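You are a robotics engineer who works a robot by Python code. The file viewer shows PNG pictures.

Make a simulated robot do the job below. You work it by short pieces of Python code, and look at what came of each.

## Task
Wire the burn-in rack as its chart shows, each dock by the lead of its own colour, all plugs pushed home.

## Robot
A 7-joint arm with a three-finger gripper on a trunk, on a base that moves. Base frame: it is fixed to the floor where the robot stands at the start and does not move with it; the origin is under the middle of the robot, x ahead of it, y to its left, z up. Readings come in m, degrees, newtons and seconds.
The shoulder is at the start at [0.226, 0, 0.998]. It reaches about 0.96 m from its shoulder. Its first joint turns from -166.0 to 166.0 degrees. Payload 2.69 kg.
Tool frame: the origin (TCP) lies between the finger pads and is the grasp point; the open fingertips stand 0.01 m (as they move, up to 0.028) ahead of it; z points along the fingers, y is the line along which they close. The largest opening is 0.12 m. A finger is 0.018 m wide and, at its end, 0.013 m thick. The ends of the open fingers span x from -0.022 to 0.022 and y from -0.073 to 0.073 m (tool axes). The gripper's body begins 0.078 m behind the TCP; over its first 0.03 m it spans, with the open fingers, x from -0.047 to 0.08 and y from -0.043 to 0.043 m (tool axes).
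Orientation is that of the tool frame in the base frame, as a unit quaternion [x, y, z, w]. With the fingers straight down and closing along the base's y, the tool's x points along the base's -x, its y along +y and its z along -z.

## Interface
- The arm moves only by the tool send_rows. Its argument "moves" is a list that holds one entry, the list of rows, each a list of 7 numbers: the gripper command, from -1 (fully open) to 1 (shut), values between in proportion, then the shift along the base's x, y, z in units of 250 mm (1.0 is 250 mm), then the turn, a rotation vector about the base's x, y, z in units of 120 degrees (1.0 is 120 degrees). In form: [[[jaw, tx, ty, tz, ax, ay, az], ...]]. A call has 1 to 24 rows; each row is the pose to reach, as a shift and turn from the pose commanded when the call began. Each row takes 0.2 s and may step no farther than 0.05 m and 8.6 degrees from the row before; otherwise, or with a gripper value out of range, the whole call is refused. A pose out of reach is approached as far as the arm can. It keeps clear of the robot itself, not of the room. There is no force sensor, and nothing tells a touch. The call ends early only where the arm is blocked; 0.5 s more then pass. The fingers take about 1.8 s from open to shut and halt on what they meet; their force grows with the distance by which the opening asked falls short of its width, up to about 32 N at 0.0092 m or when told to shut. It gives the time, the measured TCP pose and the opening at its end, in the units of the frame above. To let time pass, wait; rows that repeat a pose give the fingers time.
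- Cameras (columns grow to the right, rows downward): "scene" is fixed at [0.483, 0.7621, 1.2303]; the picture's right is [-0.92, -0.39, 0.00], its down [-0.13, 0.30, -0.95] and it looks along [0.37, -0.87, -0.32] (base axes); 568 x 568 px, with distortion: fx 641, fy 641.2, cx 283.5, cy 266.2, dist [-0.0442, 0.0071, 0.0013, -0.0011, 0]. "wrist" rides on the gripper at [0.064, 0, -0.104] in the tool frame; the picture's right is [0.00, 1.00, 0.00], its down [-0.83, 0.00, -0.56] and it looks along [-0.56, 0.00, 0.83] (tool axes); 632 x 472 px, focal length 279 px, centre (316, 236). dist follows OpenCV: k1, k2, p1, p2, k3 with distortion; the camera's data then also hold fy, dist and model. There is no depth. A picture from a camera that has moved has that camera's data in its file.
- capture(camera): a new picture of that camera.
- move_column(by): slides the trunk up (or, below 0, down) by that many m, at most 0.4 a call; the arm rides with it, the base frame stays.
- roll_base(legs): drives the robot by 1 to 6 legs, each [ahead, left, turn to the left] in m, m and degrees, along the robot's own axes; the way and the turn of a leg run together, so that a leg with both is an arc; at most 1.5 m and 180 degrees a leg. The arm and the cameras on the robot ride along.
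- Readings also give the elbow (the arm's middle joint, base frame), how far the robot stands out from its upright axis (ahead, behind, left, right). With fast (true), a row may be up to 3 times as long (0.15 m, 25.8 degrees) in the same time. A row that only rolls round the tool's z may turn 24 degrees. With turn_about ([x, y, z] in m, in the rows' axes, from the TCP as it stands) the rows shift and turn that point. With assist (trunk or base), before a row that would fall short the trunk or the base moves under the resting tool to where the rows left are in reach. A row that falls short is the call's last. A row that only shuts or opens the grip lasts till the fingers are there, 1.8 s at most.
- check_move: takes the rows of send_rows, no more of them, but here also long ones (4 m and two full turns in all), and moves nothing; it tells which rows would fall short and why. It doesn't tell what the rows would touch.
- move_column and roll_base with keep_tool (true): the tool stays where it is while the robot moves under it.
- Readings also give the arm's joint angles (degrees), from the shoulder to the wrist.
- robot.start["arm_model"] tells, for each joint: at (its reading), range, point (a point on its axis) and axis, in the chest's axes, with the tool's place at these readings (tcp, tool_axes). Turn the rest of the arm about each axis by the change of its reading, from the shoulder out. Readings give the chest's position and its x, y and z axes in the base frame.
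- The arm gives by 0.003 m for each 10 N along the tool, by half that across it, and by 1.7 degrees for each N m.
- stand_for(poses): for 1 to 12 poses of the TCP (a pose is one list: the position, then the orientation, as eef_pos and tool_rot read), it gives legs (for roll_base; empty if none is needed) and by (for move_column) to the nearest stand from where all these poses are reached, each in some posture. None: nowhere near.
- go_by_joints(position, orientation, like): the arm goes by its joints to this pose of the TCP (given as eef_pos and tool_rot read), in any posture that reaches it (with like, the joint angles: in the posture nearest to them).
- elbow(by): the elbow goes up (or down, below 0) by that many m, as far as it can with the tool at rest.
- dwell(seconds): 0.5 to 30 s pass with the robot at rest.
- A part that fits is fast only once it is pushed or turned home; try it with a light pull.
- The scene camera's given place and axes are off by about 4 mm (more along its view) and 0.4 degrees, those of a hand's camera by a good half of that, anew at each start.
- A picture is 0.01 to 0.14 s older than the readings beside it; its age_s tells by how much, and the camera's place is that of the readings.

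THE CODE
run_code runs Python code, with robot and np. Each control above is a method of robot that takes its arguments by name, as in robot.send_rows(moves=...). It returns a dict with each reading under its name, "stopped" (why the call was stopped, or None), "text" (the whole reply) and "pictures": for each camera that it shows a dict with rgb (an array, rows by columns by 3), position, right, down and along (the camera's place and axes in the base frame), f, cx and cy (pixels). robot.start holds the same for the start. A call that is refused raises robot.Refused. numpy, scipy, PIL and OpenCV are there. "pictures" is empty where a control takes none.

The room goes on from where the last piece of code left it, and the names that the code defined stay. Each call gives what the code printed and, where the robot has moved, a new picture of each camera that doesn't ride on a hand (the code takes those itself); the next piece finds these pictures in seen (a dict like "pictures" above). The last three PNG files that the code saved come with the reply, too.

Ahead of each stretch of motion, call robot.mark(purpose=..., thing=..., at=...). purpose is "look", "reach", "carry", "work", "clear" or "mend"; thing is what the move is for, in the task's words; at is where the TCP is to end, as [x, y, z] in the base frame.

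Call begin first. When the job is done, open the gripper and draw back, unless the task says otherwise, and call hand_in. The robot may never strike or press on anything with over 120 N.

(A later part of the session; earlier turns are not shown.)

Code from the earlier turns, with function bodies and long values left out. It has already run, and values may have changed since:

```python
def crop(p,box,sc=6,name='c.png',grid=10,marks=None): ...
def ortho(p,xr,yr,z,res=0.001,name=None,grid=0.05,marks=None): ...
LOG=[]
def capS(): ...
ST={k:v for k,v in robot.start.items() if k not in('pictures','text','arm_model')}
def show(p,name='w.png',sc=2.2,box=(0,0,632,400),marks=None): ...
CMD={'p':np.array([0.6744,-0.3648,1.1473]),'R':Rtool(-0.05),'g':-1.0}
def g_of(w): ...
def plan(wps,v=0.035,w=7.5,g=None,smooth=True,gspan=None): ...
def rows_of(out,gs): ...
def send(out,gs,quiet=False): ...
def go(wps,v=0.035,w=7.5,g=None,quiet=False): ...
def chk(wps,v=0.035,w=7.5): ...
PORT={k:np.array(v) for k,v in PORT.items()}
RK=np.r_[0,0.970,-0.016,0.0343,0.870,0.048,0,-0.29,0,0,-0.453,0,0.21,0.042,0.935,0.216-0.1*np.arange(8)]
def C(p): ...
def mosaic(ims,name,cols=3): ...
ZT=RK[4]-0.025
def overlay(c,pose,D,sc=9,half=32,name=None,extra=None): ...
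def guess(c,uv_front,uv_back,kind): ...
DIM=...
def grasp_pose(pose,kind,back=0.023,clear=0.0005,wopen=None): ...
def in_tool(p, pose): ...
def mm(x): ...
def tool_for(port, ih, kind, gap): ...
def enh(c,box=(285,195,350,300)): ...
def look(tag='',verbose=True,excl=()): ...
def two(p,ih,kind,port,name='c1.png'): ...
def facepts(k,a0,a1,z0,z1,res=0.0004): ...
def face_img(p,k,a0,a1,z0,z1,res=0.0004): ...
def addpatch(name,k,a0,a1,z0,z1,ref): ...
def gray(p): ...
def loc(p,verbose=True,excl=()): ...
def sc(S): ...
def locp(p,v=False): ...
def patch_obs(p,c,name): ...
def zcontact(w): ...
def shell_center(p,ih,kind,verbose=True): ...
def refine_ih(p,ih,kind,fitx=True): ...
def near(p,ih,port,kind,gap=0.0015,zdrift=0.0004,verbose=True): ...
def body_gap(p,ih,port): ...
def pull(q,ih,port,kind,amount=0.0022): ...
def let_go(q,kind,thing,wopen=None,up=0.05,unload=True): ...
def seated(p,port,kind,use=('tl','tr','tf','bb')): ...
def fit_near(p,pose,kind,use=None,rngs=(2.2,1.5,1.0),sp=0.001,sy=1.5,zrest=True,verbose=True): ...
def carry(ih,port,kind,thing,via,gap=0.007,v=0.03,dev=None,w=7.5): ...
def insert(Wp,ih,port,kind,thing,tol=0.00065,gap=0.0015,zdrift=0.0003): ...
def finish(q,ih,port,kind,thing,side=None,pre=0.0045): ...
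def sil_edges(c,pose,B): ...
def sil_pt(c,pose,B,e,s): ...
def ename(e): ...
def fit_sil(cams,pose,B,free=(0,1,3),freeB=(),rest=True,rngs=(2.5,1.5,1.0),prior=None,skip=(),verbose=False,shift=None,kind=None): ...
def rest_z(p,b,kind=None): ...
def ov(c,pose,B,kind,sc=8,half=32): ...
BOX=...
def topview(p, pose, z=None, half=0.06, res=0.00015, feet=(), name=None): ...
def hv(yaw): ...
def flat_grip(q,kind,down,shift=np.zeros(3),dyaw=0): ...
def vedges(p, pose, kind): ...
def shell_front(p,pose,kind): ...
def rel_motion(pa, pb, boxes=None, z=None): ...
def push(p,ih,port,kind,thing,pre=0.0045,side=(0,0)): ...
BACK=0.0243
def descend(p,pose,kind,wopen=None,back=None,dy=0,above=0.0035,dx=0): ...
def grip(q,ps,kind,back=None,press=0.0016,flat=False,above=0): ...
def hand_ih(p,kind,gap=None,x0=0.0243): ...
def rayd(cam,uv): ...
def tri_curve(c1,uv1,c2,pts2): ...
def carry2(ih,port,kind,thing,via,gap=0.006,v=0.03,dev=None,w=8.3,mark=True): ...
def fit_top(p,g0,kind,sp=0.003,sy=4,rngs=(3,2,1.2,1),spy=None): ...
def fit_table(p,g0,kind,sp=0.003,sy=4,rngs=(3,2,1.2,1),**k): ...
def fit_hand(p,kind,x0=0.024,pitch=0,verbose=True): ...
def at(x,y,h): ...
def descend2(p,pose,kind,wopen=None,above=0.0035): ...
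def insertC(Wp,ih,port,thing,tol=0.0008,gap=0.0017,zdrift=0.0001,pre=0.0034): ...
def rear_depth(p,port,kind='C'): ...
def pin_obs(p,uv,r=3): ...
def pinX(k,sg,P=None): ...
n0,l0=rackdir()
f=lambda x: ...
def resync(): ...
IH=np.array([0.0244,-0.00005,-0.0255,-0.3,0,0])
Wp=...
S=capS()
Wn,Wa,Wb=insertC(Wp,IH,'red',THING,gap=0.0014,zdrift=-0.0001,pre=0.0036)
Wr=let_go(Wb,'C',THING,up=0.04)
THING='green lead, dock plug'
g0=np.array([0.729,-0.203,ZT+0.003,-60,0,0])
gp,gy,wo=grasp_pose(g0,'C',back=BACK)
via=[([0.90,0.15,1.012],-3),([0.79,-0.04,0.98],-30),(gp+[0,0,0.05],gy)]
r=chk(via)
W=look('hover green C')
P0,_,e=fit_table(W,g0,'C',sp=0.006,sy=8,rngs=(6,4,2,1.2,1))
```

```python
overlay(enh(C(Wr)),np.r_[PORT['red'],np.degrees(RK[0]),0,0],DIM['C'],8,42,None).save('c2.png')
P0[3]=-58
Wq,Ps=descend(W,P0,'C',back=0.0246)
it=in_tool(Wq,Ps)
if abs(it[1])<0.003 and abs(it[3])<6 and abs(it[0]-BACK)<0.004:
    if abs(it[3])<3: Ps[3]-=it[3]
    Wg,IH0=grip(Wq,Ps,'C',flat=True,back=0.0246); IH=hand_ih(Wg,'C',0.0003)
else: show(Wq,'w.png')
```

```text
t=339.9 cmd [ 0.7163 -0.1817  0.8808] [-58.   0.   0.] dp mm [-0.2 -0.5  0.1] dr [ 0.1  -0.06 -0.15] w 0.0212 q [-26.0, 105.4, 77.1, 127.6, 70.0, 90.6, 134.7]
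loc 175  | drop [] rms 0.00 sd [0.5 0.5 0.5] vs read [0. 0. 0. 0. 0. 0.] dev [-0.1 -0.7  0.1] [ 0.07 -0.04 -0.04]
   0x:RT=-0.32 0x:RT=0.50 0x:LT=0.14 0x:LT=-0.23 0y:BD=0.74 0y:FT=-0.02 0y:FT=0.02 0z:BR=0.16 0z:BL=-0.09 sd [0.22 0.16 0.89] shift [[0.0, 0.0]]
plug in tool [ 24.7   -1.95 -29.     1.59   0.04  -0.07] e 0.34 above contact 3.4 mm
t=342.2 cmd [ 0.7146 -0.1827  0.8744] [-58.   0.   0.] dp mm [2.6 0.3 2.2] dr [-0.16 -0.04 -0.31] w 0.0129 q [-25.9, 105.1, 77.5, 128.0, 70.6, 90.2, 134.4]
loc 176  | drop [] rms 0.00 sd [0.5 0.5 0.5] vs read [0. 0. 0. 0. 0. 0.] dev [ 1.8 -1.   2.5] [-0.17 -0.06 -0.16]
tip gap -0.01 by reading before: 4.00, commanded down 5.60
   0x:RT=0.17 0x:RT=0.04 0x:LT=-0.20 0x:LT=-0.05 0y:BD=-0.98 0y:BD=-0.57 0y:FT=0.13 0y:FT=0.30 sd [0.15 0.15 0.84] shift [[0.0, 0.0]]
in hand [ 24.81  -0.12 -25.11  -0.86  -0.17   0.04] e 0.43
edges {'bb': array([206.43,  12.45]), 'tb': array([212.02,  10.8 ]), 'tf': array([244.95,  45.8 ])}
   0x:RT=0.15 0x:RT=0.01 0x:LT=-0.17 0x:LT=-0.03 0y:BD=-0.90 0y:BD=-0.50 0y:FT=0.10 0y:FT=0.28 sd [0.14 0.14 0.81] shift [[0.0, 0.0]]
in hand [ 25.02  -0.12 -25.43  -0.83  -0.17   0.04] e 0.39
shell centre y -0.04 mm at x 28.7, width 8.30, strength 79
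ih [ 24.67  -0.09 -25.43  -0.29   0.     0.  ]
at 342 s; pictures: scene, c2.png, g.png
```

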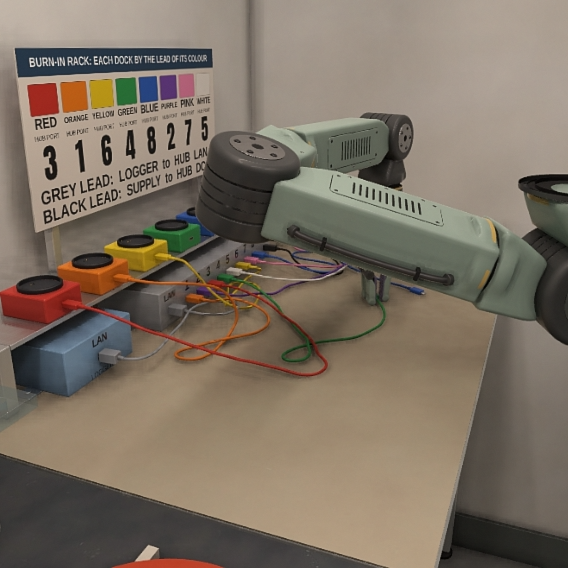

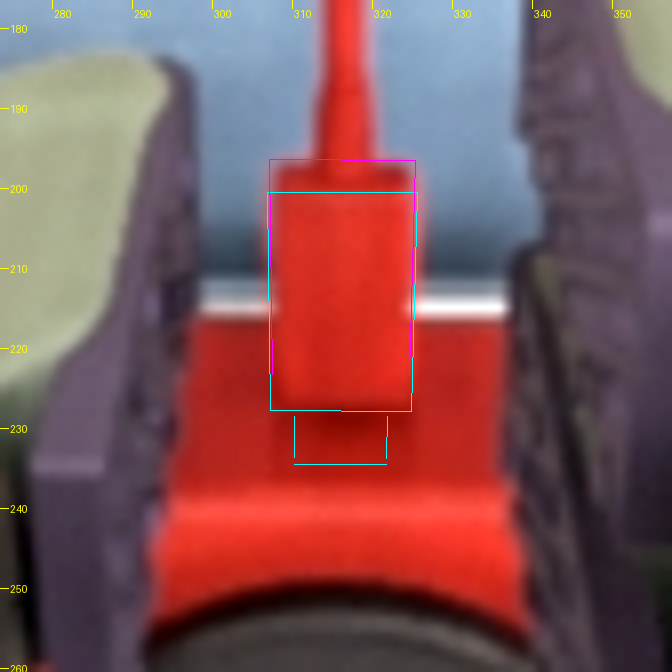

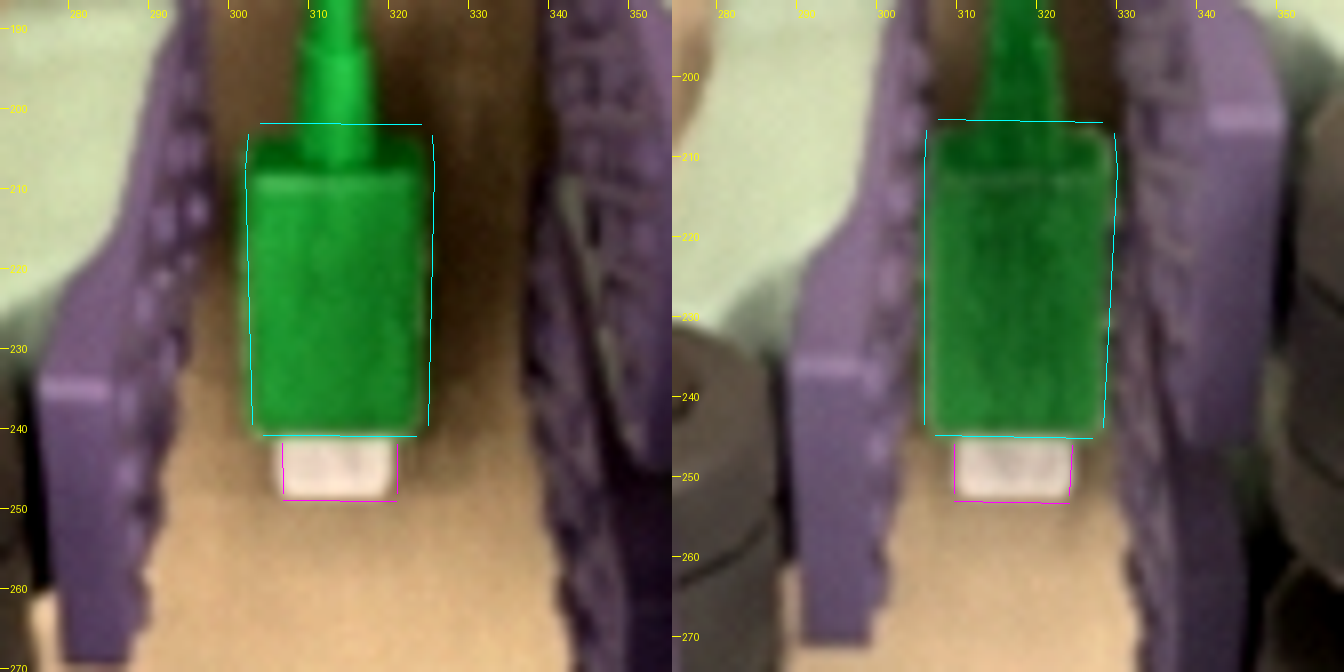

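```python
IH=np.array([0.0247,-0.0001,-0.0255,-0.4,0,0])
Wp=carry(IH,'green','C',THING,[([0.718,-0.18,0.897],-56),([0.77,-0.145,0.95],-32),([0.85,-0.105,0.978],-8),([0.915,-0.09,0.977],1)],w=8.5,gap=0.006,v=0.032)
show(Wp,'w.png'); two(Wp,IH,'C','green')
```

```text
t=345.4 cmd [ 0.962  -0.089   0.9704] [1. 0. 0.] dp mm [-0.2 -0.6 -0.1] dr [-0.    0.34 -0.4 ] w 0.0129 q [-30.3, 111.9, 82.0, 84.9, 68.4, 99.4, 121.4]
loc 177 green blue d1 d2 d6 d7 LANA LANN pgr-1 pgr+1 | drop [] rms 0.10 sd [0.07 0.05 0.04] vs read [-0.03 -0.35  0.44 -0.04 -0.05  0.06] dev [-0.1 -1.1  0.7] [-0.02  0.21 -0.22]
err [-5.67 -1.19 -0.18 -0.22 -0.21 -0.02]
at 345 s; pictures: scene, w.png, c1.png
```

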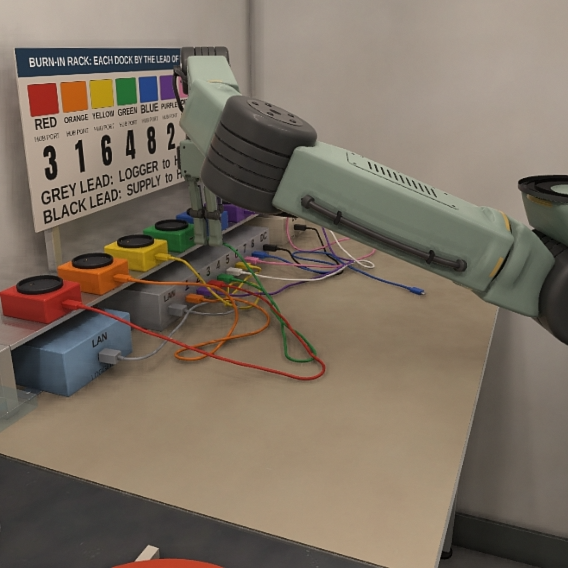

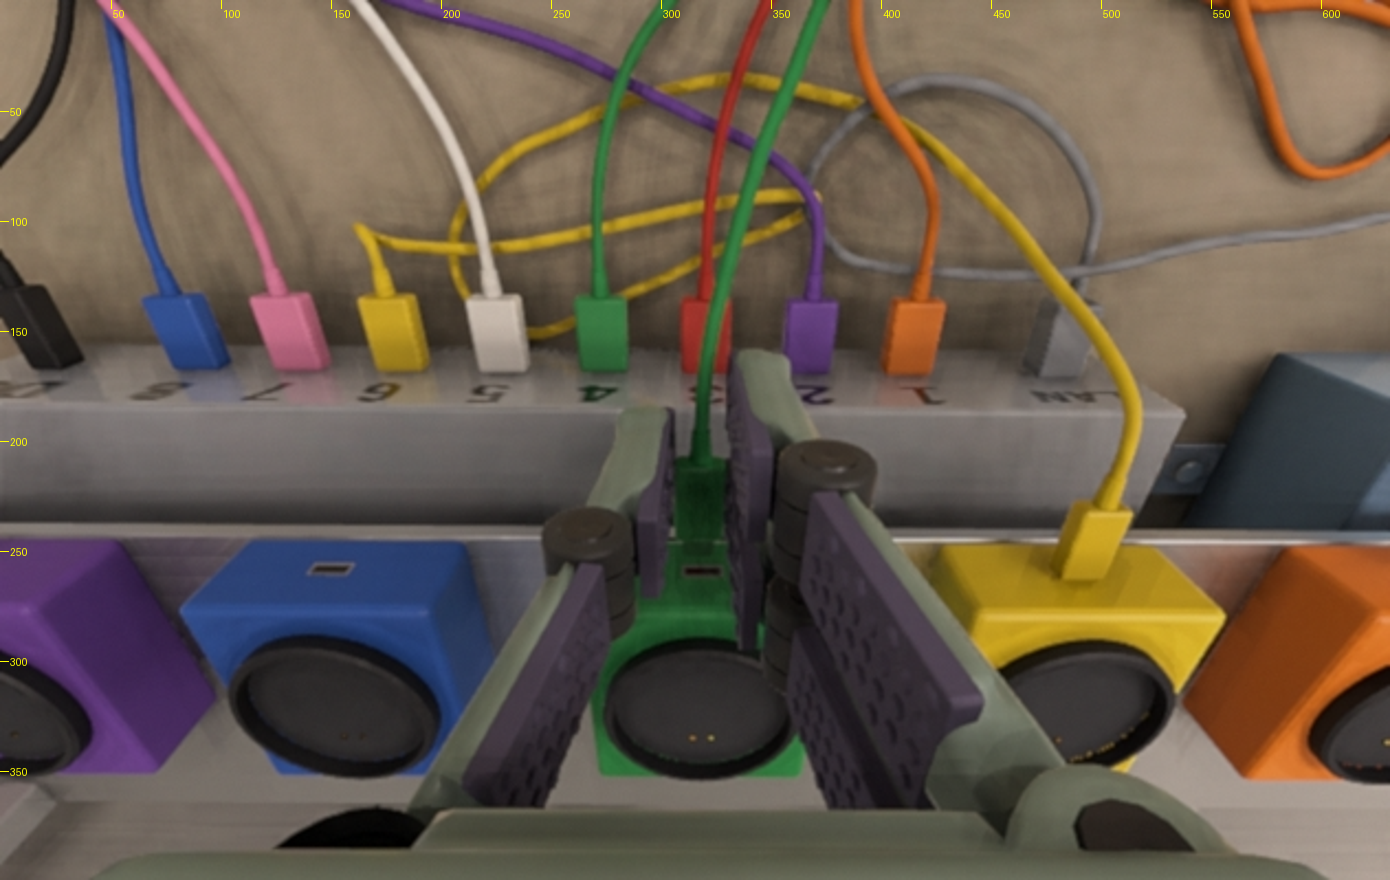

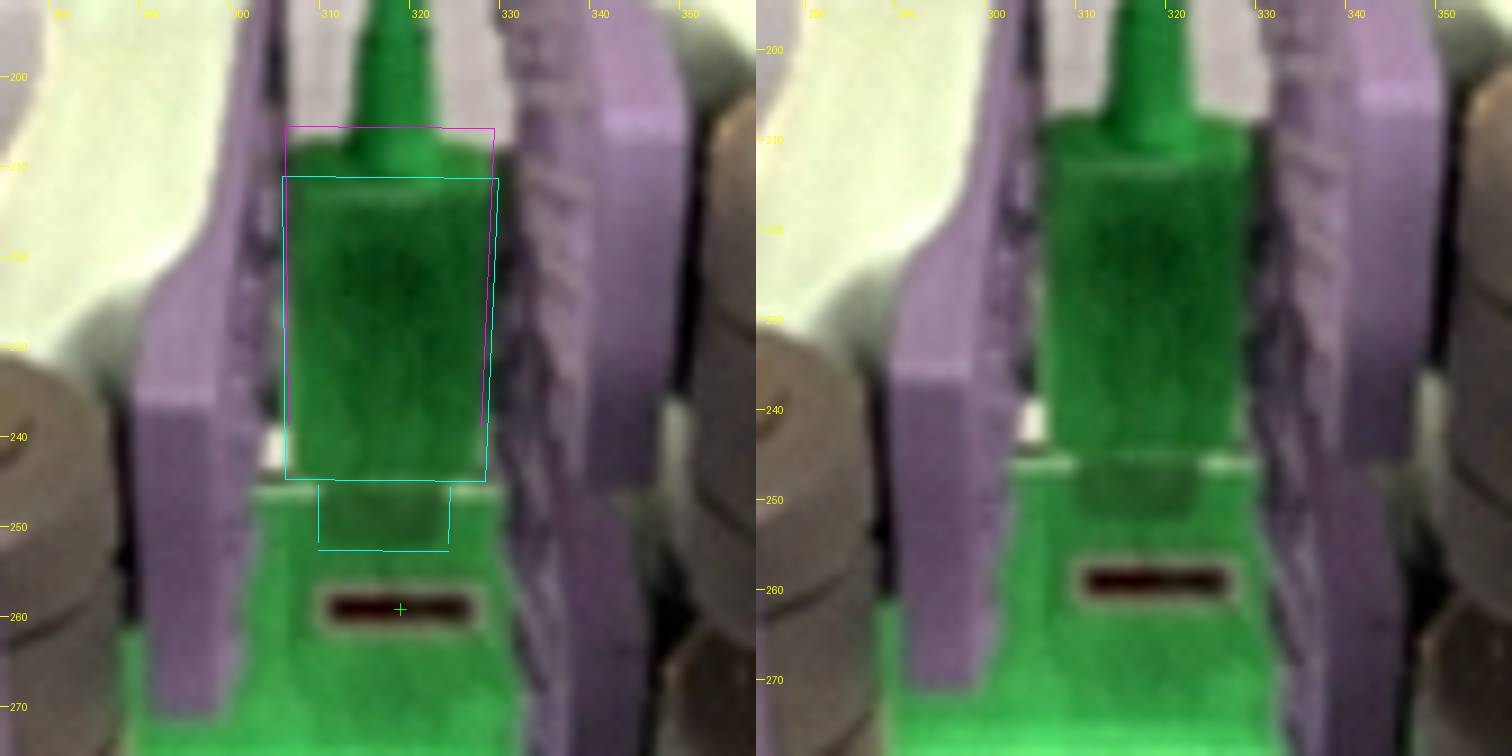

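```python
Wn,Wa,Wb=insertC(Wp,IH,'green',THING,gap=0.0015,zdrift=0.0001,pre=0.0036)
for p in (Wa,Wb):
    if p is not None: print('tcp to port',round(-(p['tp']-PORT['green'])@n0*1000,2))
```

```text
t=346.3 cmd [ 0.9662 -0.0878  0.9705] [1. 0. 0.] dp mm [-1.4 -0.4  0.7] dr [-0.    0.23 -0.4 ] w 0.0129 q [-30.2, 111.8, 82.2, 84.1, 68.6, 99.5, 122.0]
loc 178 blue d1 d6 LANN pye+1 pgr-1 pgr+1 pbl-1 pbl+1 | drop [] rms 0.12 sd [0.08 0.11 0.06] vs read [ 0.15 -0.08  0.47  0.05 -0.05  0.03] dev [-0.5 -0.5  0.8] [ 0.03  0.13 -0.24]
err [-1.91  0.59 -0.   -0.24 -0.13  0.04]
t=347.8 cmd [ 0.9785 -0.0881  0.9705] [1. 0. 0.] dp mm [-4.1 -1.4  1.9] dr [ 0.1   1.15 -0.4 ] w 0.0129 q [-28.5, 111.5, 83.0, 80.9, 68.7, 100.6, 123.6]
loc 179 blue d1 d2 LANN pye+1 pgr-1 | drop [] rms 0.11 sd [0.08 0.11 0.05] vs read [-0.44  0.29 -0.24  0.06  0.02  0.07] dev [-4.3 -0.8  1.2] [ 0.16  1.11 -0.18]
body gap 0.67 mm slip 0.48 err [ 6.13 -0.05 -0.08 -0.18 -1.11  0.17]
t=348.8 cmd [ 0.9719 -0.0882  0.9705] [1. 0. 0.] dp mm [ 1.3 -0.8  0.8] dr [-0.11 -0.23 -0.4 ] w 0.0129 q [-29.6, 111.7, 82.5, 82.8, 69.3, 99.4, 122.8]
loc 180 blue d1 d2 d6 d7 LANA LANN pye-1 pgr-1 pgr+1 pbl-1 pbl+1 | drop [] rms 0.14 sd [0.07 0.08 0.04] vs read [-0.02  0.28 -0.26  0.05  0.06  0.06] dev [ 1.4 -0.6  0.7] [-0.07 -0.23 -0.13]
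after pull: body gap 0.83 mm err [ 5.97  0.04  0.14 -0.13  0.23 -0.07]
tcp to port 24.87
tcp to port 25.63
at 349 s; pictures: scene, c2.png, c1.png
```

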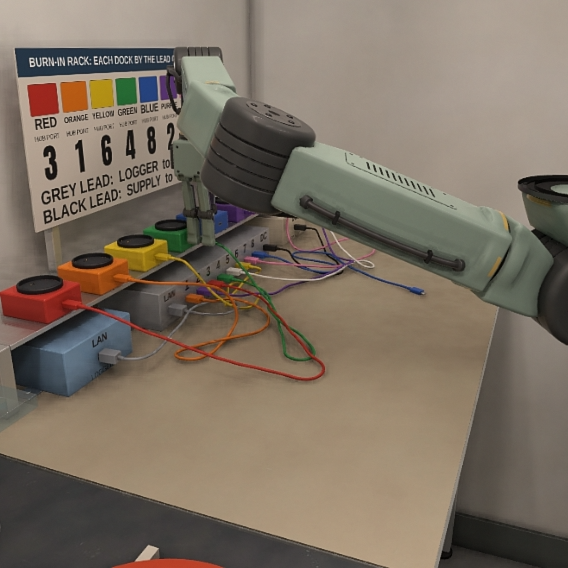

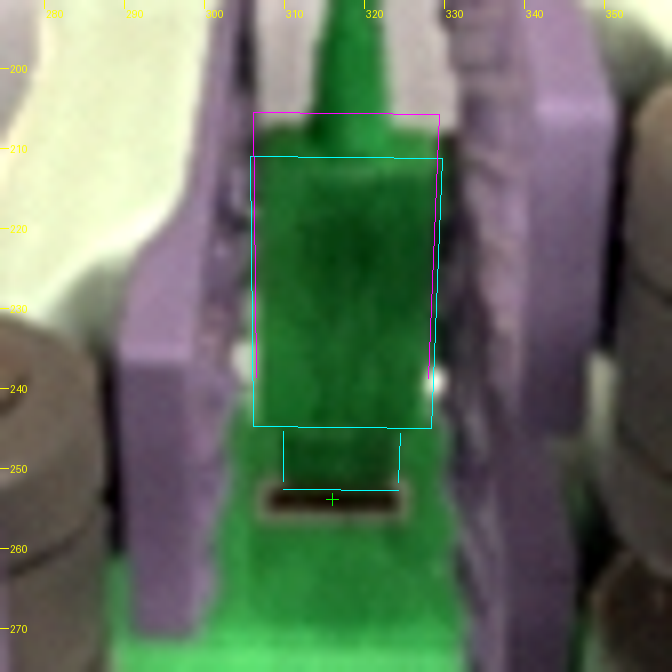

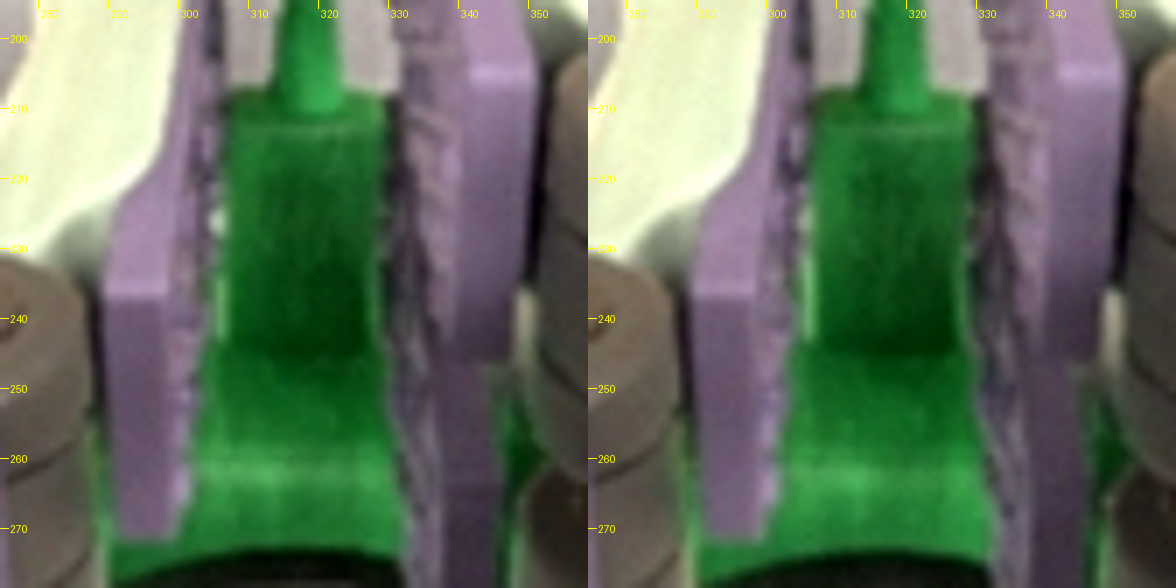

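```python
Wr=let_go(Wb,'C',THING,up=0.04)
overlay(enh(C(Wr)),np.r_[PORT['green'],np.degrees(RK[0]),0,0],DIM['C'],8,42,None).save('c2.png')
THING='blue lead, dock plug'
g0=guess(C(LOG[174]),(200,188.5),(221,211),'C'); g0,_,e=fit_table(LOG[174],g0,'C',sp=0.003,sy=5); print(g0,e)
gp,gy,wo=grasp_pose(g0,'C',back=BACK); gy=gy%360
robot.mark(purpose='reach',thing=THING,at=list(map(float,gp)))
via=[([0.89,-0.12,1.012],25),([0.77,-0.20,0.98],105),(gp+[0,0,0.05],gy)]
r=chk(via); assert 'every row' in r['text']
go(via,g=g_of(0.0215),v=0.035,w=8.5)
W=look('hover blue C'); show(W,'w.png')
P0,_,e=fit_table(W,g0,'C',sp=0.004,sy=6,rngs=(5,3,2,1.2,1)); print(P0,e)
mosaic([ov(enh(C(W)),P0,BOX['C'],'C',8,42),topview(W,P0,feet=[(0,0,0.0215)],res=0.00018)],'c1.png',2)
```

```text
loc 181 blue d1 por-1 por+1 pgr-1 pgr+1 pbl-1 pbl+1 ppu-1 ppu+1 | drop [] rms 0.14 sd [0.11 0.12 0.12] vs read [ 0.2   0.29 -0.12  0.11 -0.03  0.12] dev [-2.4  0.2  0.6] [-0.08 -0.36 -0.12]
len 0.0207
   0x:RD=0.70 0x:RD=0.26 0x:LT=-0.39 0x:LT=-0.75 0y:BT=-0.01 0y:BT=-0.11 0z:BR=-0.28 0z:FL=0.82 sd [0.19 0.38 1.84] shift [[0.0, 0.0]]
[  0.6513  -0.2373   0.8519 155.5995   0.       0.    ] 0.5043006276050728
every row is in reach
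t=354.7 cmd [ 0.6735 -0.2474  0.9271] [155.6   0.    0. ] dp mm [-1.1 -1.2 -1.1] dr [ 0.31 -0.18 -0.2 ] w 0.0204 q [-13.1, 110.5, 74.0, 121.5, 64.4, 92.5, -87.2]
loc 182  | drop [] rms 0.00 sd [0.5 0.5 0.5] vs read [0. 0. 0. 0. 0. 0.] dev [-1.   0.1 -0.7] [ 0.32 -0.13 -0.05]
   0x:RT=-0.03 0x:RT=0.13 0x:LT=0.09 0x:LT=-0.29 0y:BD=-1.10 0y:BD=-0.54 0y:FT=0.12 0y:FT=0.22 sd [0.18 0.26 1.16] shift [[0.0, 0.0]]
[  0.6518  -0.2379   0.8519 153.4107   0.       0.    ] 0.4586311985750065
at 355 s; pictures: scene, c2.png, w.png, c1.png
```

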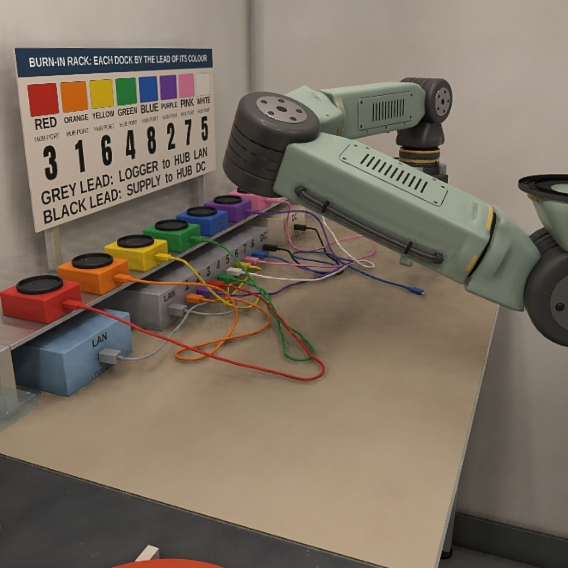

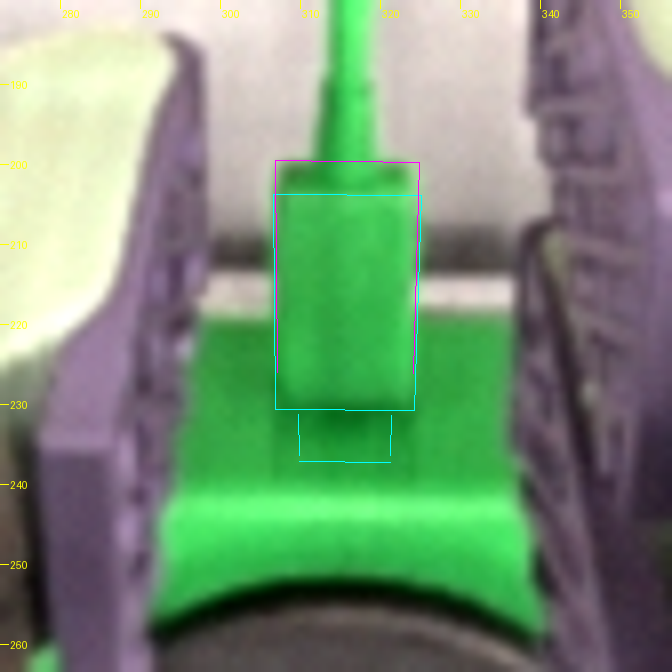

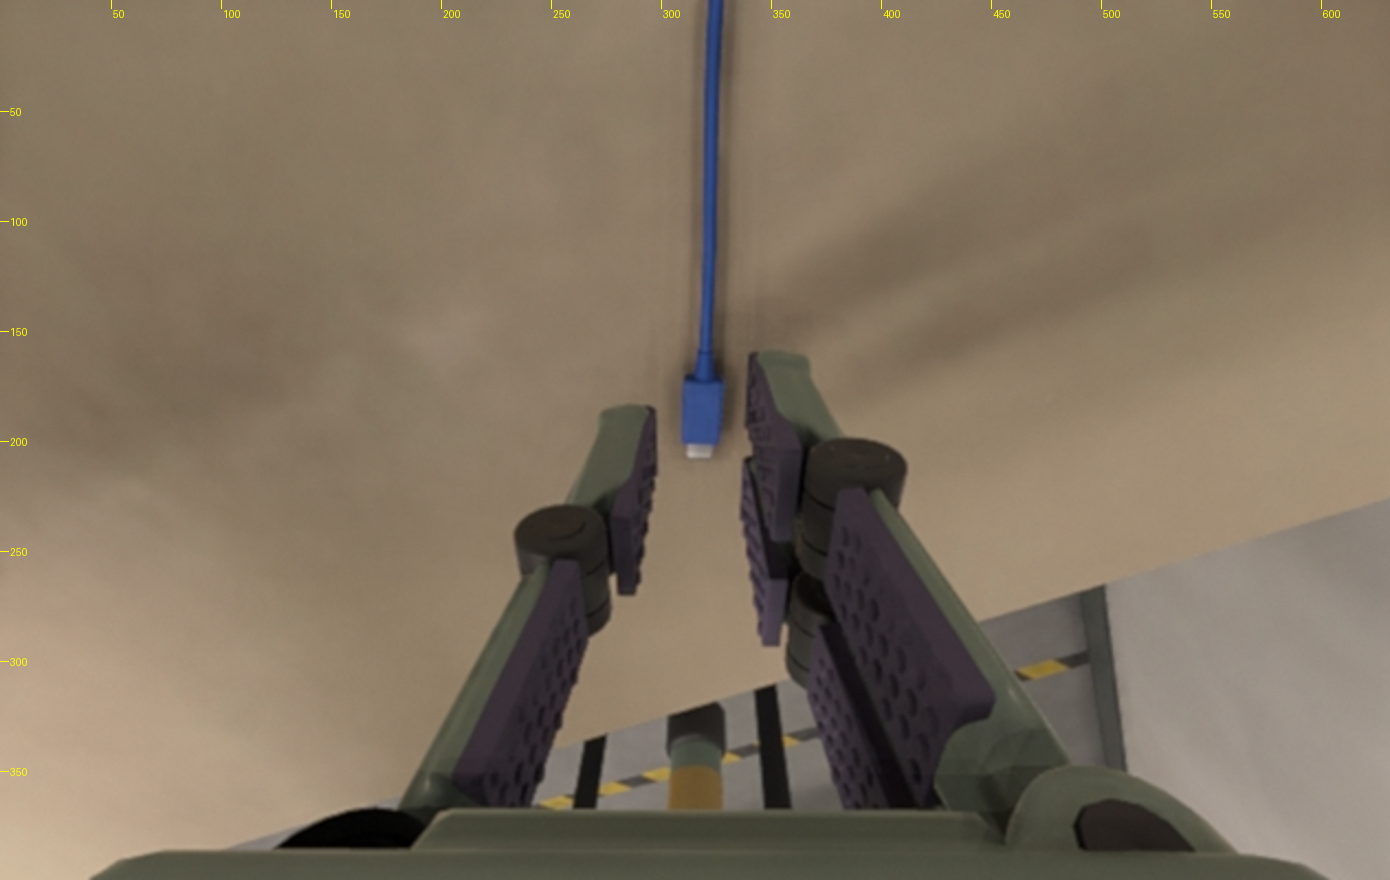

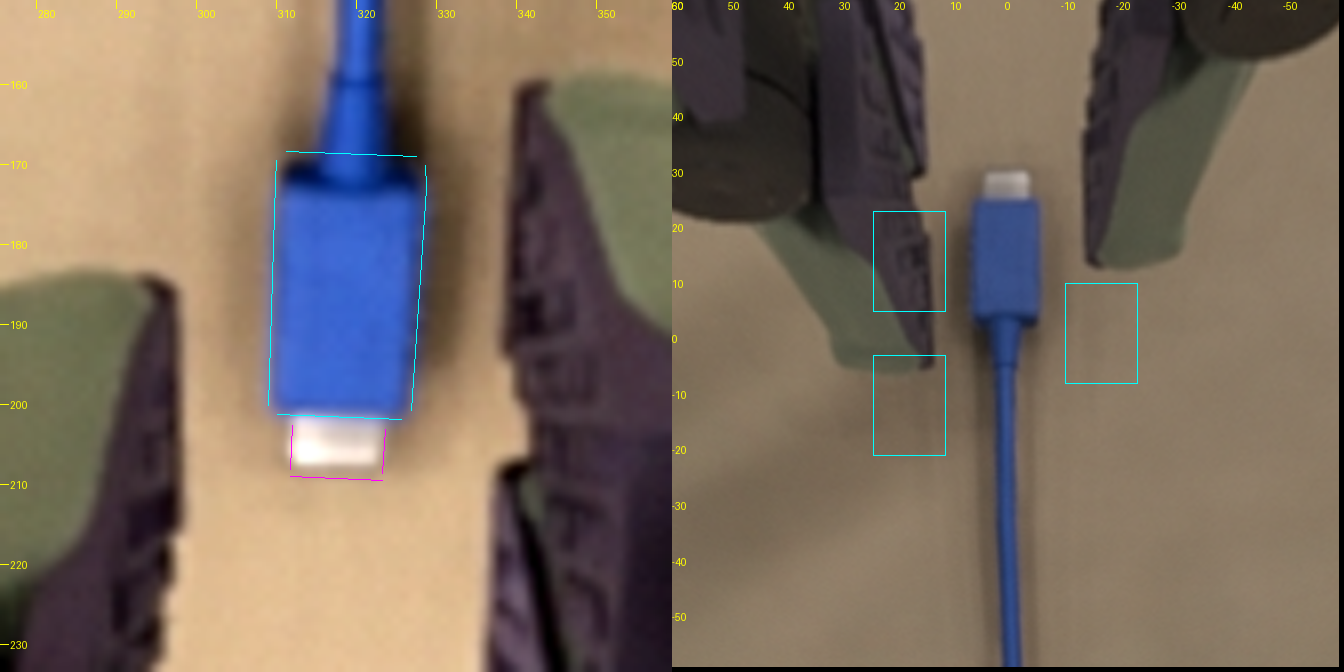

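```python
Wq,Ps=descend(W,P0,'C',back=0.0246)
it=in_tool(Wq,Ps)
if abs(it[1])<0.003 and abs(it[3])<6 and abs(it[0]-BACK)<0.004:
    if abs(it[3])<3: Ps[3]-=it[3]
    Wg,IH0=grip(Wq,Ps,'C',flat=True,back=0.0246); IH=hand_ih(Wg,'C',0.0003)
else: show(Wq,'w.png')
S=capS(); crop(enh(sc(S)),(200,185,440,315),5,'c2.png')
```

```text
t=355.7 cmd [ 0.6747 -0.2491  0.8818] [153.4   0.    0. ] dp mm [-0.4 -0.2  0.4] dr [ 0.25  0.06 -0.01] w 0.0204 q [-12.4, 107.2, 78.9, 123.9, 69.6, 89.6, -86.4]
loc 183  | drop [] rms 0.00 sd [0.5 0.5 0.5] vs read [0. 0. 0. 0. 0. 0.] dev [-0.6  0.   0.4] [ 0.25 -0.04  0.05]
   0x:RT=0.00 0x:RT=-0.07 0x:LT=0.18 0y:BD=-0.96 0y:BD=-0.40 0y:FT=0.11 0y:FT=0.19 0z:BR=-0.32 0z:BL=-0.00 sd [0.14 0.17 0.65] shift [[0.0, 0.0]]
plug in tool [ 24.59  -0.55 -30.36  -0.65  -0.08   0.24] e 0.38 above contact 4.7 mm
t=358.1 cmd [ 0.6747 -0.2491  0.8741] [153.4   0.    0. ] dp mm [ 0.1 -0.1  8. ] dr [-0.09  0.14 -0.12] w 0.0002 q [-12.6, 107.0, 79.0, 123.8, 69.7, 89.4, -86.1]
loc 184  | drop [] rms 0.00 sd [0.5 0.5 0.5] vs read [0. 0. 0. 0. 0. 0.] dev [-0.8  0.   7.9] [-0.    0.09 -0.02]
tip gap 6.56 by reading before: 5.31, commanded down 6.91
   0x:RT=0.14 0x:RT=0.42 0x:LT=-0.04 0x:LT=0.05 0y:BD=-0.28 0y:BD=0.19 0y:FT=0.08 0y:FT=-0.14 sd [0.29 0.23 0.85] shift [[0.0, 0.0]]
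in hand [ 25.15   1.36 -30.15  -0.52  -0.07  -0.04] e 0.21
edges {'bb': array([202.52,   2.11]), 'tb': array([208.5 ,   4.25]), 'tf': array([240.45,   3.65])}
   0x:RT=-0.25 0x:RT=-1.09 0x:LT=0.08 0x:LT=0.23 0y:BD=-0.25 0y:BD=0.86 0y:FT=0.14 0y:FT=-0.13 sd [0.2  0.23 1.06] shift [[0.0, 0.0]]
in hand [ 26.33   0.66 -23.89  -1.27  -0.07  -0.04] e 0.52
shell centre y -1.74 mm at x 30.0, width 7.60, strength 15
ih [ 25.98   0.47 -23.89   1.42   0.     0.  ]
at 358 s; pictures: scene, g.png, c2.png
```

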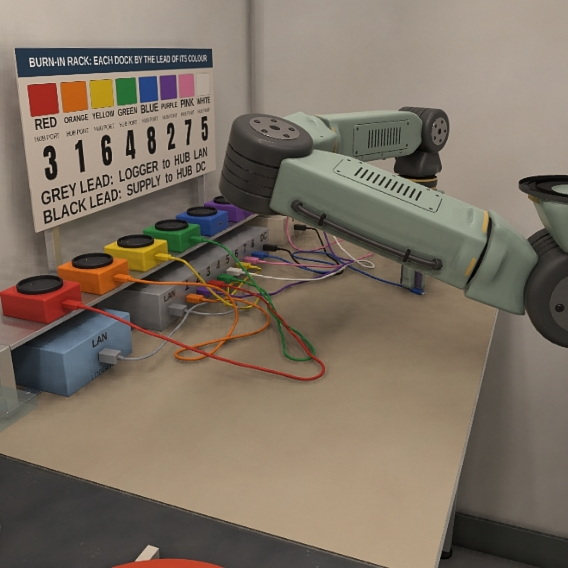

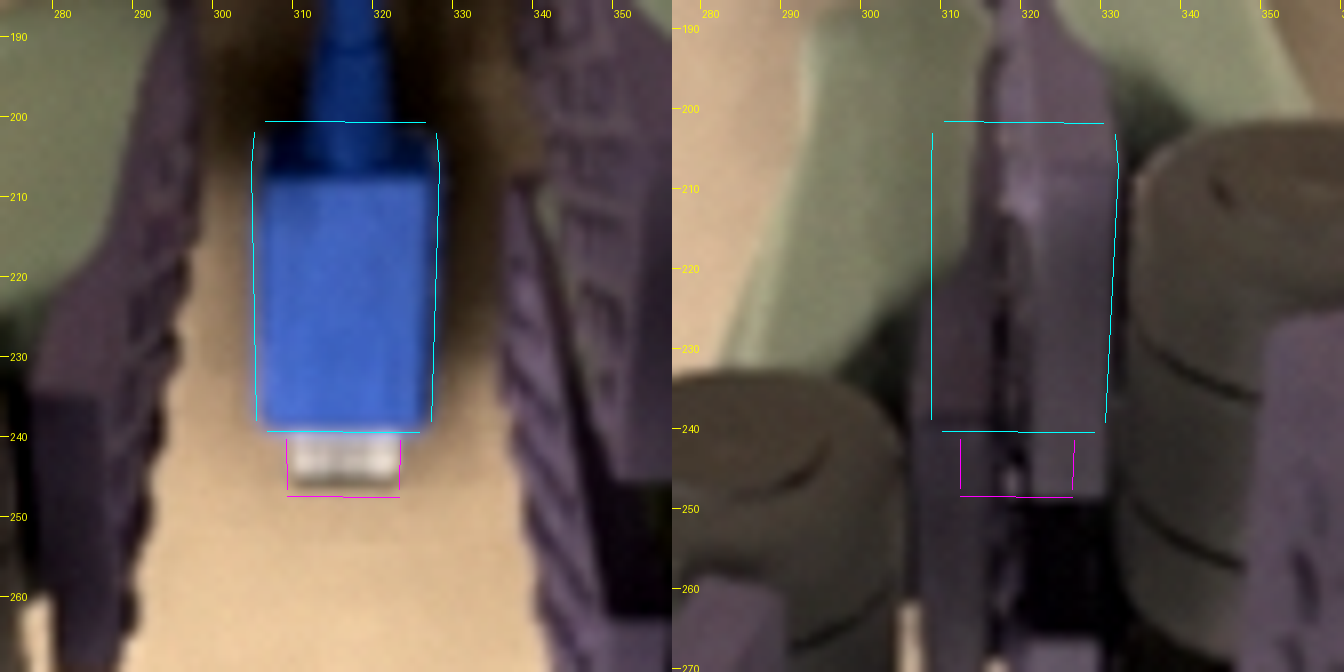

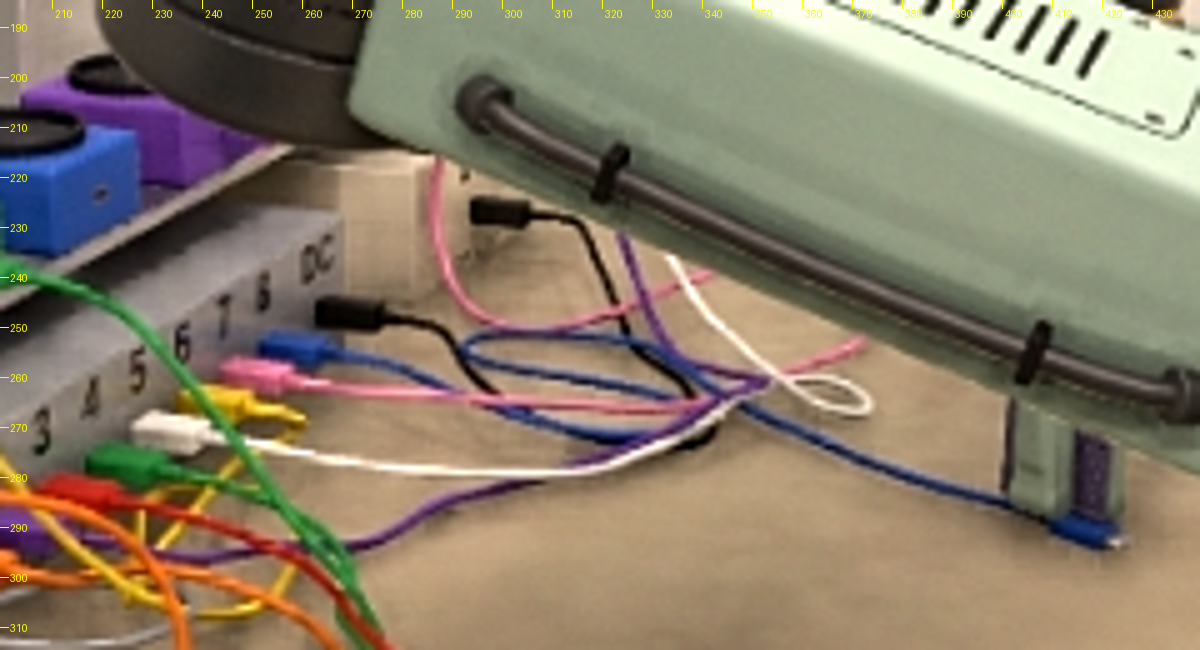

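```python
print(ST['eef_pos'], ST['gripper_width'], zcontact(0.0215), zcontact(0.0), BOX['C'], zcontact(BOX['C'][1]))
print(P0)
```

```text
[0.6748, -0.2492, 0.8821] 0.0002 0.8775809200614513 0.8754480074067741 [0.022, 0.0125, 0.0065, 0.0008] 0.8769333402278487
[  0.6518  -0.2379   0.8519 153.4107   0.       0.    ]
at 358 s; pictures: none, as the robot has not moved
```

```python
robot.mark(purpose='mend',thing=THING,at=[0.6747,-0.2491,0.8855])
a=np.r_[CMD['p'][:2],0.8855,CMD['ypr']]
send(np.array([a,a,a]),np.array([1.0,1.0,g_of(0.0215)]))
q=look('mend'); 
ps,_,e=fit_table(q,P0,'C',sp=0.002,sy=3,rngs=(3.5,2,1.2,1))
print(ps,e,'in tool',mm(in_tool(q,ps)),'above contact %.1f'%((q['tp'][2]-zcontact(ST['gripper_width']))*1000),ST['gripper_width'],q['nobs'])
mosaic([enh(C(q)),ov(enh(C(q)),ps,BOX['C'],'C',8,42)],'g.png',2) if False else ov(enh(C(q)),ps,BOX['C'],'C',8,42).save('g.png')
show(q,'w.png') if False else None
from PIL import Image
Image.fromarray(q['rgb']).save('w.png')
```

```text
t=359.2 cmd [ 0.6747 -0.2491  0.8855] [153.4   0.    0. ] dp mm [ 0.8  0.1 -0.4] dr [ 0.36  0.03 -0.12] w 0.021 q [-12.6, 107.5, 78.5, 123.5, 69.1, 89.8, -86.0]
loc 185  | drop [] rms 0.00 sd [0.5 0.5 0.5] vs read [0. 0. 0. 0. 0. 0.] dev [-0.1 -0.2  0.2] [0.24 0.08 0.02]
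   0x:RT=-0.07 0x:RT=0.35 0x:LT=-0.02 0x:LT=-0.21 0y:BD=-1.17 0y:BD=-0.69 0y:FT=0.09 0y:FT=0.23 0z:BR=0.51 0z:BL=-0.15 sd [0.15 0.23 0.91] shift [[0.0, 0.0]]
[  0.6517  -0.2377   0.8519 152.1941   0.       0.    ] 0.48709842302668316 in tool [ 25.6    0.01 -33.91  -1.23  -0.18   0.18] above contact 8.2 0.021 0
at 359 s; pictures: scene, g.png, w.png
```

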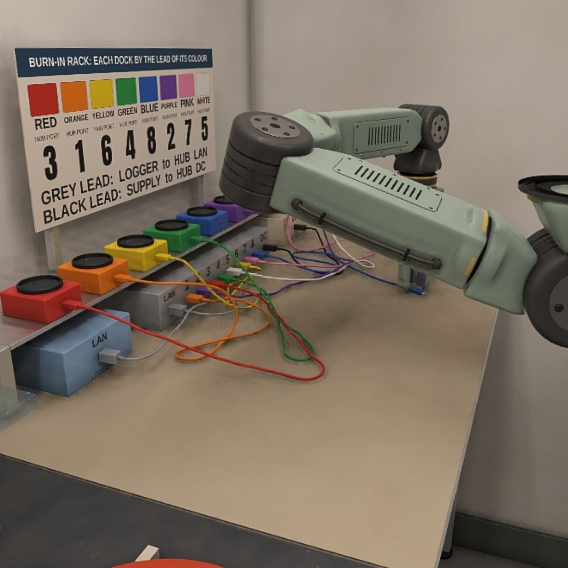

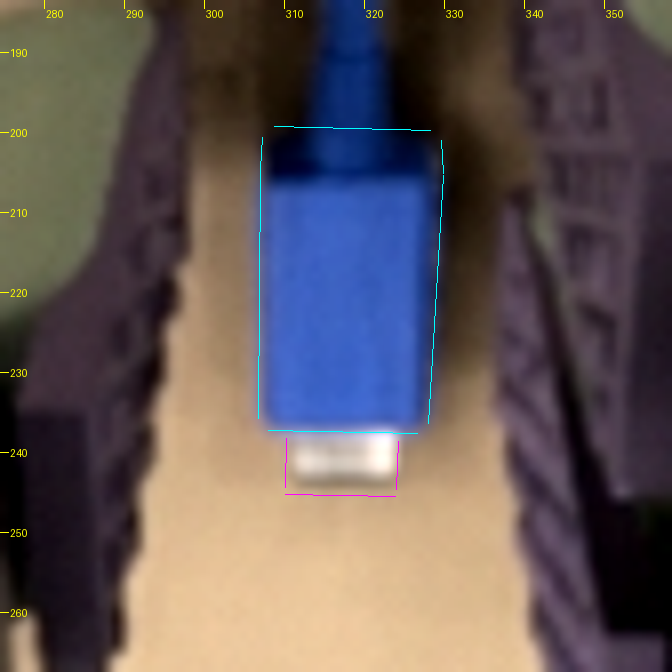

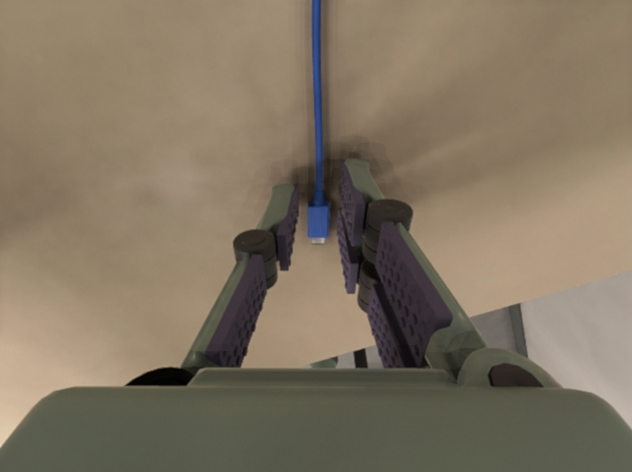

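```python
robot.mark(purpose='reach',thing=THING,at=[0.674,-0.2487,0.877])
f_,s_=hv(CMD['ypr'][0])
a=np.r_[CMD['p']+f_*0.0006-[0,0,0.006],CMD['ypr']+[-0.6,0,0]]
send(np.array([a,a]),np.array([CMD['g']]*2))
q=look('at plug'); ps,_,e=fit_table(q,ps,'C',sp=0.0015,sy=2,rngs=(3.5,2,1.2,1))
print('plug in tool',mm(in_tool(q,ps)),'e %.2f'%e,'above contact %.1f mm'%((q['tp'][2]-zcontact(ST['gripper_width']))*1000))
ov(enh(C(q)),ps,BOX['C'],'C',8,42).save('g.png')
```

```text
t=359.9 cmd [ 0.6742 -0.2488  0.8795] [152.8   0.    0. ] dp mm [-0.5 -1.2  0.4] dr [ 0.22 -0.05  0.01] w 0.021 q [-12.4, 107.1, 79.2, 124.0, 69.8, 89.3, -85.9]
loc 186  | drop [] rms 0.00 sd [0.5 0.5 0.5] vs read [0. 0. 0. 0. 0. 0.] dev [-0.5 -1.1 -0.1] [ 0.18 -0.05  0.12]
   0x:RT=0.08 0x:RT=0.10 0x:LT=-0.36 0x:LT=0.01 0y:BD=-1.15 0y:FT=0.12 0y:FT=0.09 0z:BR=0.14 0z:BL=-0.09 sd [0.12 0.13 0.6 ] shift [[0.0, 0.0]]
plug in tool [ 23.99  -0.31 -27.51   0.25  -0.04   0.19] e 0.41 above contact 1.9 mm
at 360 s; pictures: scene, g.png
```

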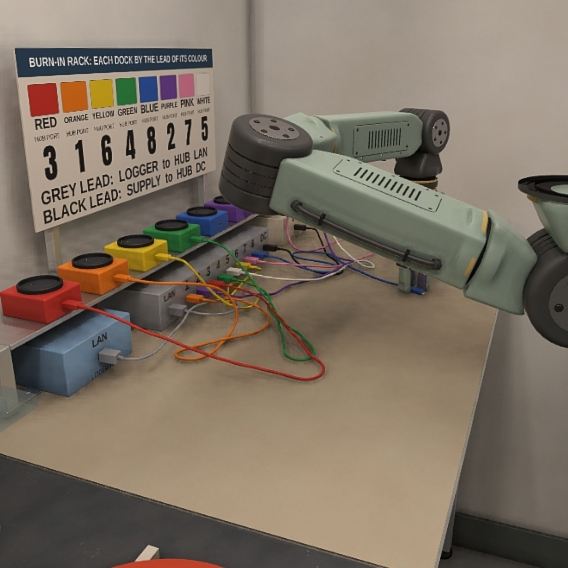

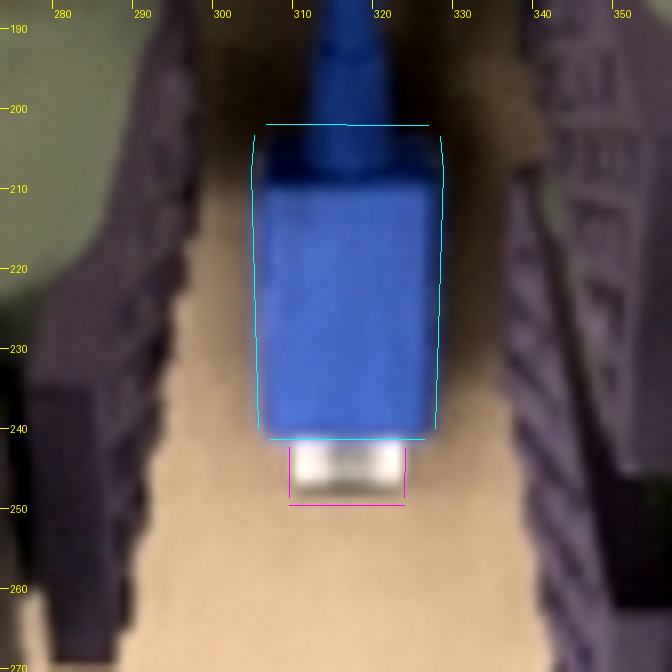

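```python
Wg,ih=grip(q,ps,'C',press=0.0016,back=0.0243)
print(mm(ih),ST['gripper_width'])
IH=hand_ih(Wg,'C',0.0003)
```

```text
t=361.1 cmd [ 0.6742 -0.2488  0.8754] [152.8   0.    0. ] dp mm [-1.1 -2.3  1.2] dr [ 0.11 -0.03  0.01] w 0.0129 q [-12.4, 106.9, 79.6, 124.2, 70.2, 89.0, -86.0]
loc 187  | drop [] rms 0.00 sd [0.5 0.5 0.5] vs read [0. 0. 0. 0. 0. 0.] dev [-1.3 -1.4  1.3] [0.11 0.03 0.11]
tip gap -0.24 by reading before: 2.48, commanded down 4.08
   0x:RT=0.06 0x:RT=-1.01 0x:LT=0.01 0x:LT=0.15 0y:BD=-0.36 0y:BD=-0.39 0y:FT=0.10 0y:FT=0.21 sd [0.14 0.2  0.85] shift [[0.0, 0.0]]
in hand [ 24.35  -0.53 -25.03  -0.71  -0.08   0.08] e 0.42
edges {'bb': array([205.3 ,  13.21]), 'tb': array([212.93,  19.18]), 'tf': array([244.41,  39.86])}
[ 24.35  -0.53 -25.03  -0.71  -0.08   0.08] 0.0129
   0x:RT=0.02 0x:RT=-1.07 0x:LT=0.06 0x:LT=0.16 0y:BD=-0.27 0y:BD=-0.30 0y:FT=0.08 0y:FT=0.18 sd [0.13 0.2  0.85] shift [[0.0, 0.0]]
in hand [ 24.59  -0.5  -25.39  -0.63  -0.08   0.08] e 0.41
shell centre y -0.14 mm at x 28.2, width 7.60, strength 76
ih [ 24.24  -0.28 -25.39  -0.93   0.     0.  ]
at 361 s; pictures: scene, g.png
```

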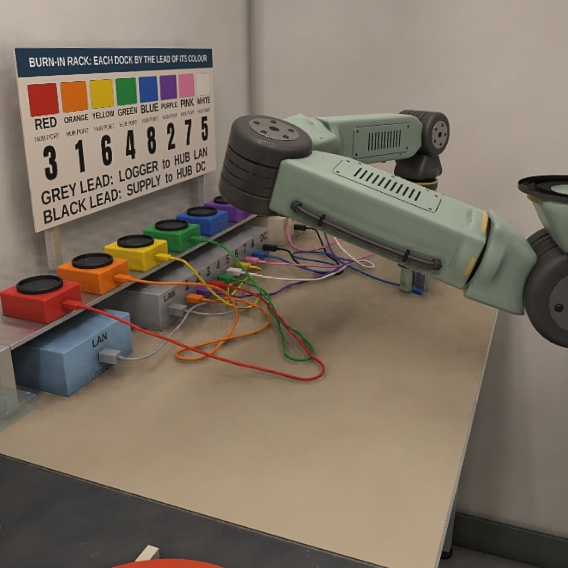

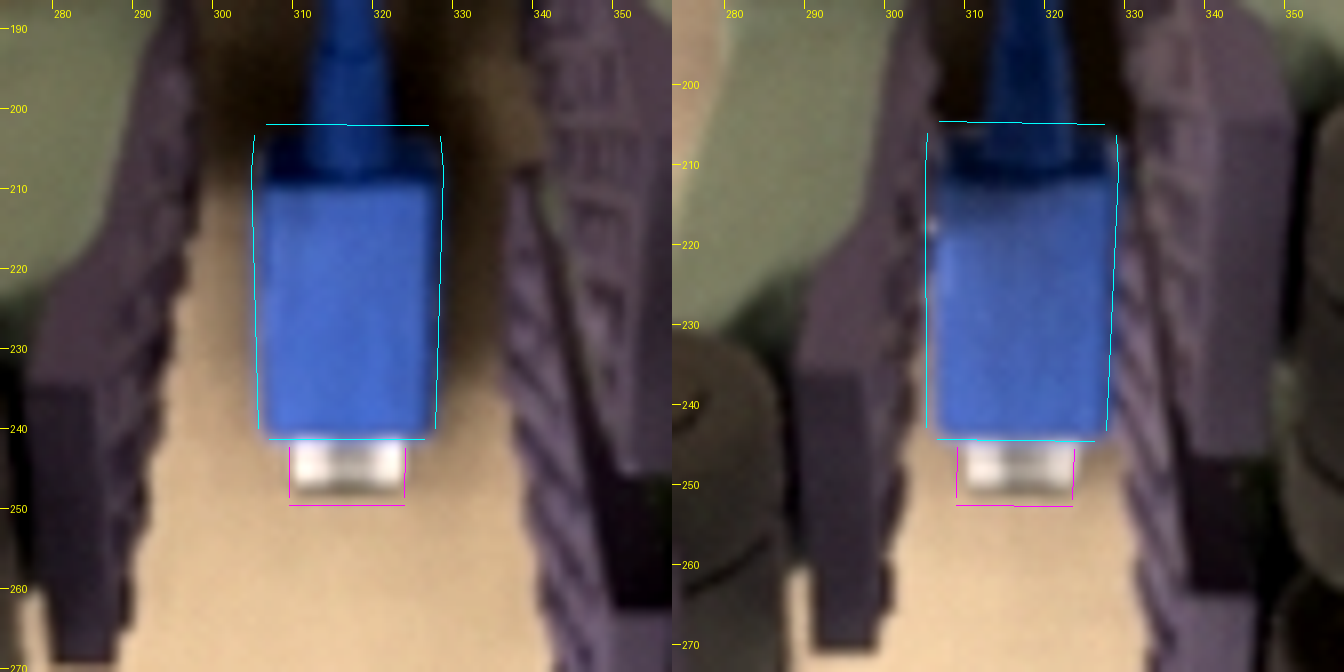

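```python
print(PORT['blue'],np.degrees(RK[0]))
```

```text
[ 1.     -0.1886  0.9457] 0.5745595538630786
at 361 s; pictures: none, as the robot has not moved
```

```python
IH=np.array([0.0243,-0.00012,-0.0255,-0.45,0,0])
via=[([0.677,-0.249,0.897],150),([0.73,-0.225,0.95],105),([0.82,-0.195,0.98],40),([0.915,-0.189,0.977],3)]
tp_,ty_=tool_for('blue',IH,'C',0.006); print(tp_,ty_)
r=chk(via+[(tp_,ty_)],v=0.03,w=8.5) if False else None
def chk2(wps,v,w):
    out,gs=plan(wps,v,w); 
    idx=np.unique(np.linspace(0,len(out)-1,min(24,len(out))).round().astype(int))
    try:
        print(robot.check_move(moves=[rows_of(out[idx],gs[idx])])['text'])
    except Exception as e: print('refused',e)
chk2(via+[(tp_,ty_)],0.03,8.5)
```

```text
[ 0.9629 -0.189   0.9712] [ 1.0246 -0.      0.    ]
every row is in reach
at 361 s; pictures: scene
```

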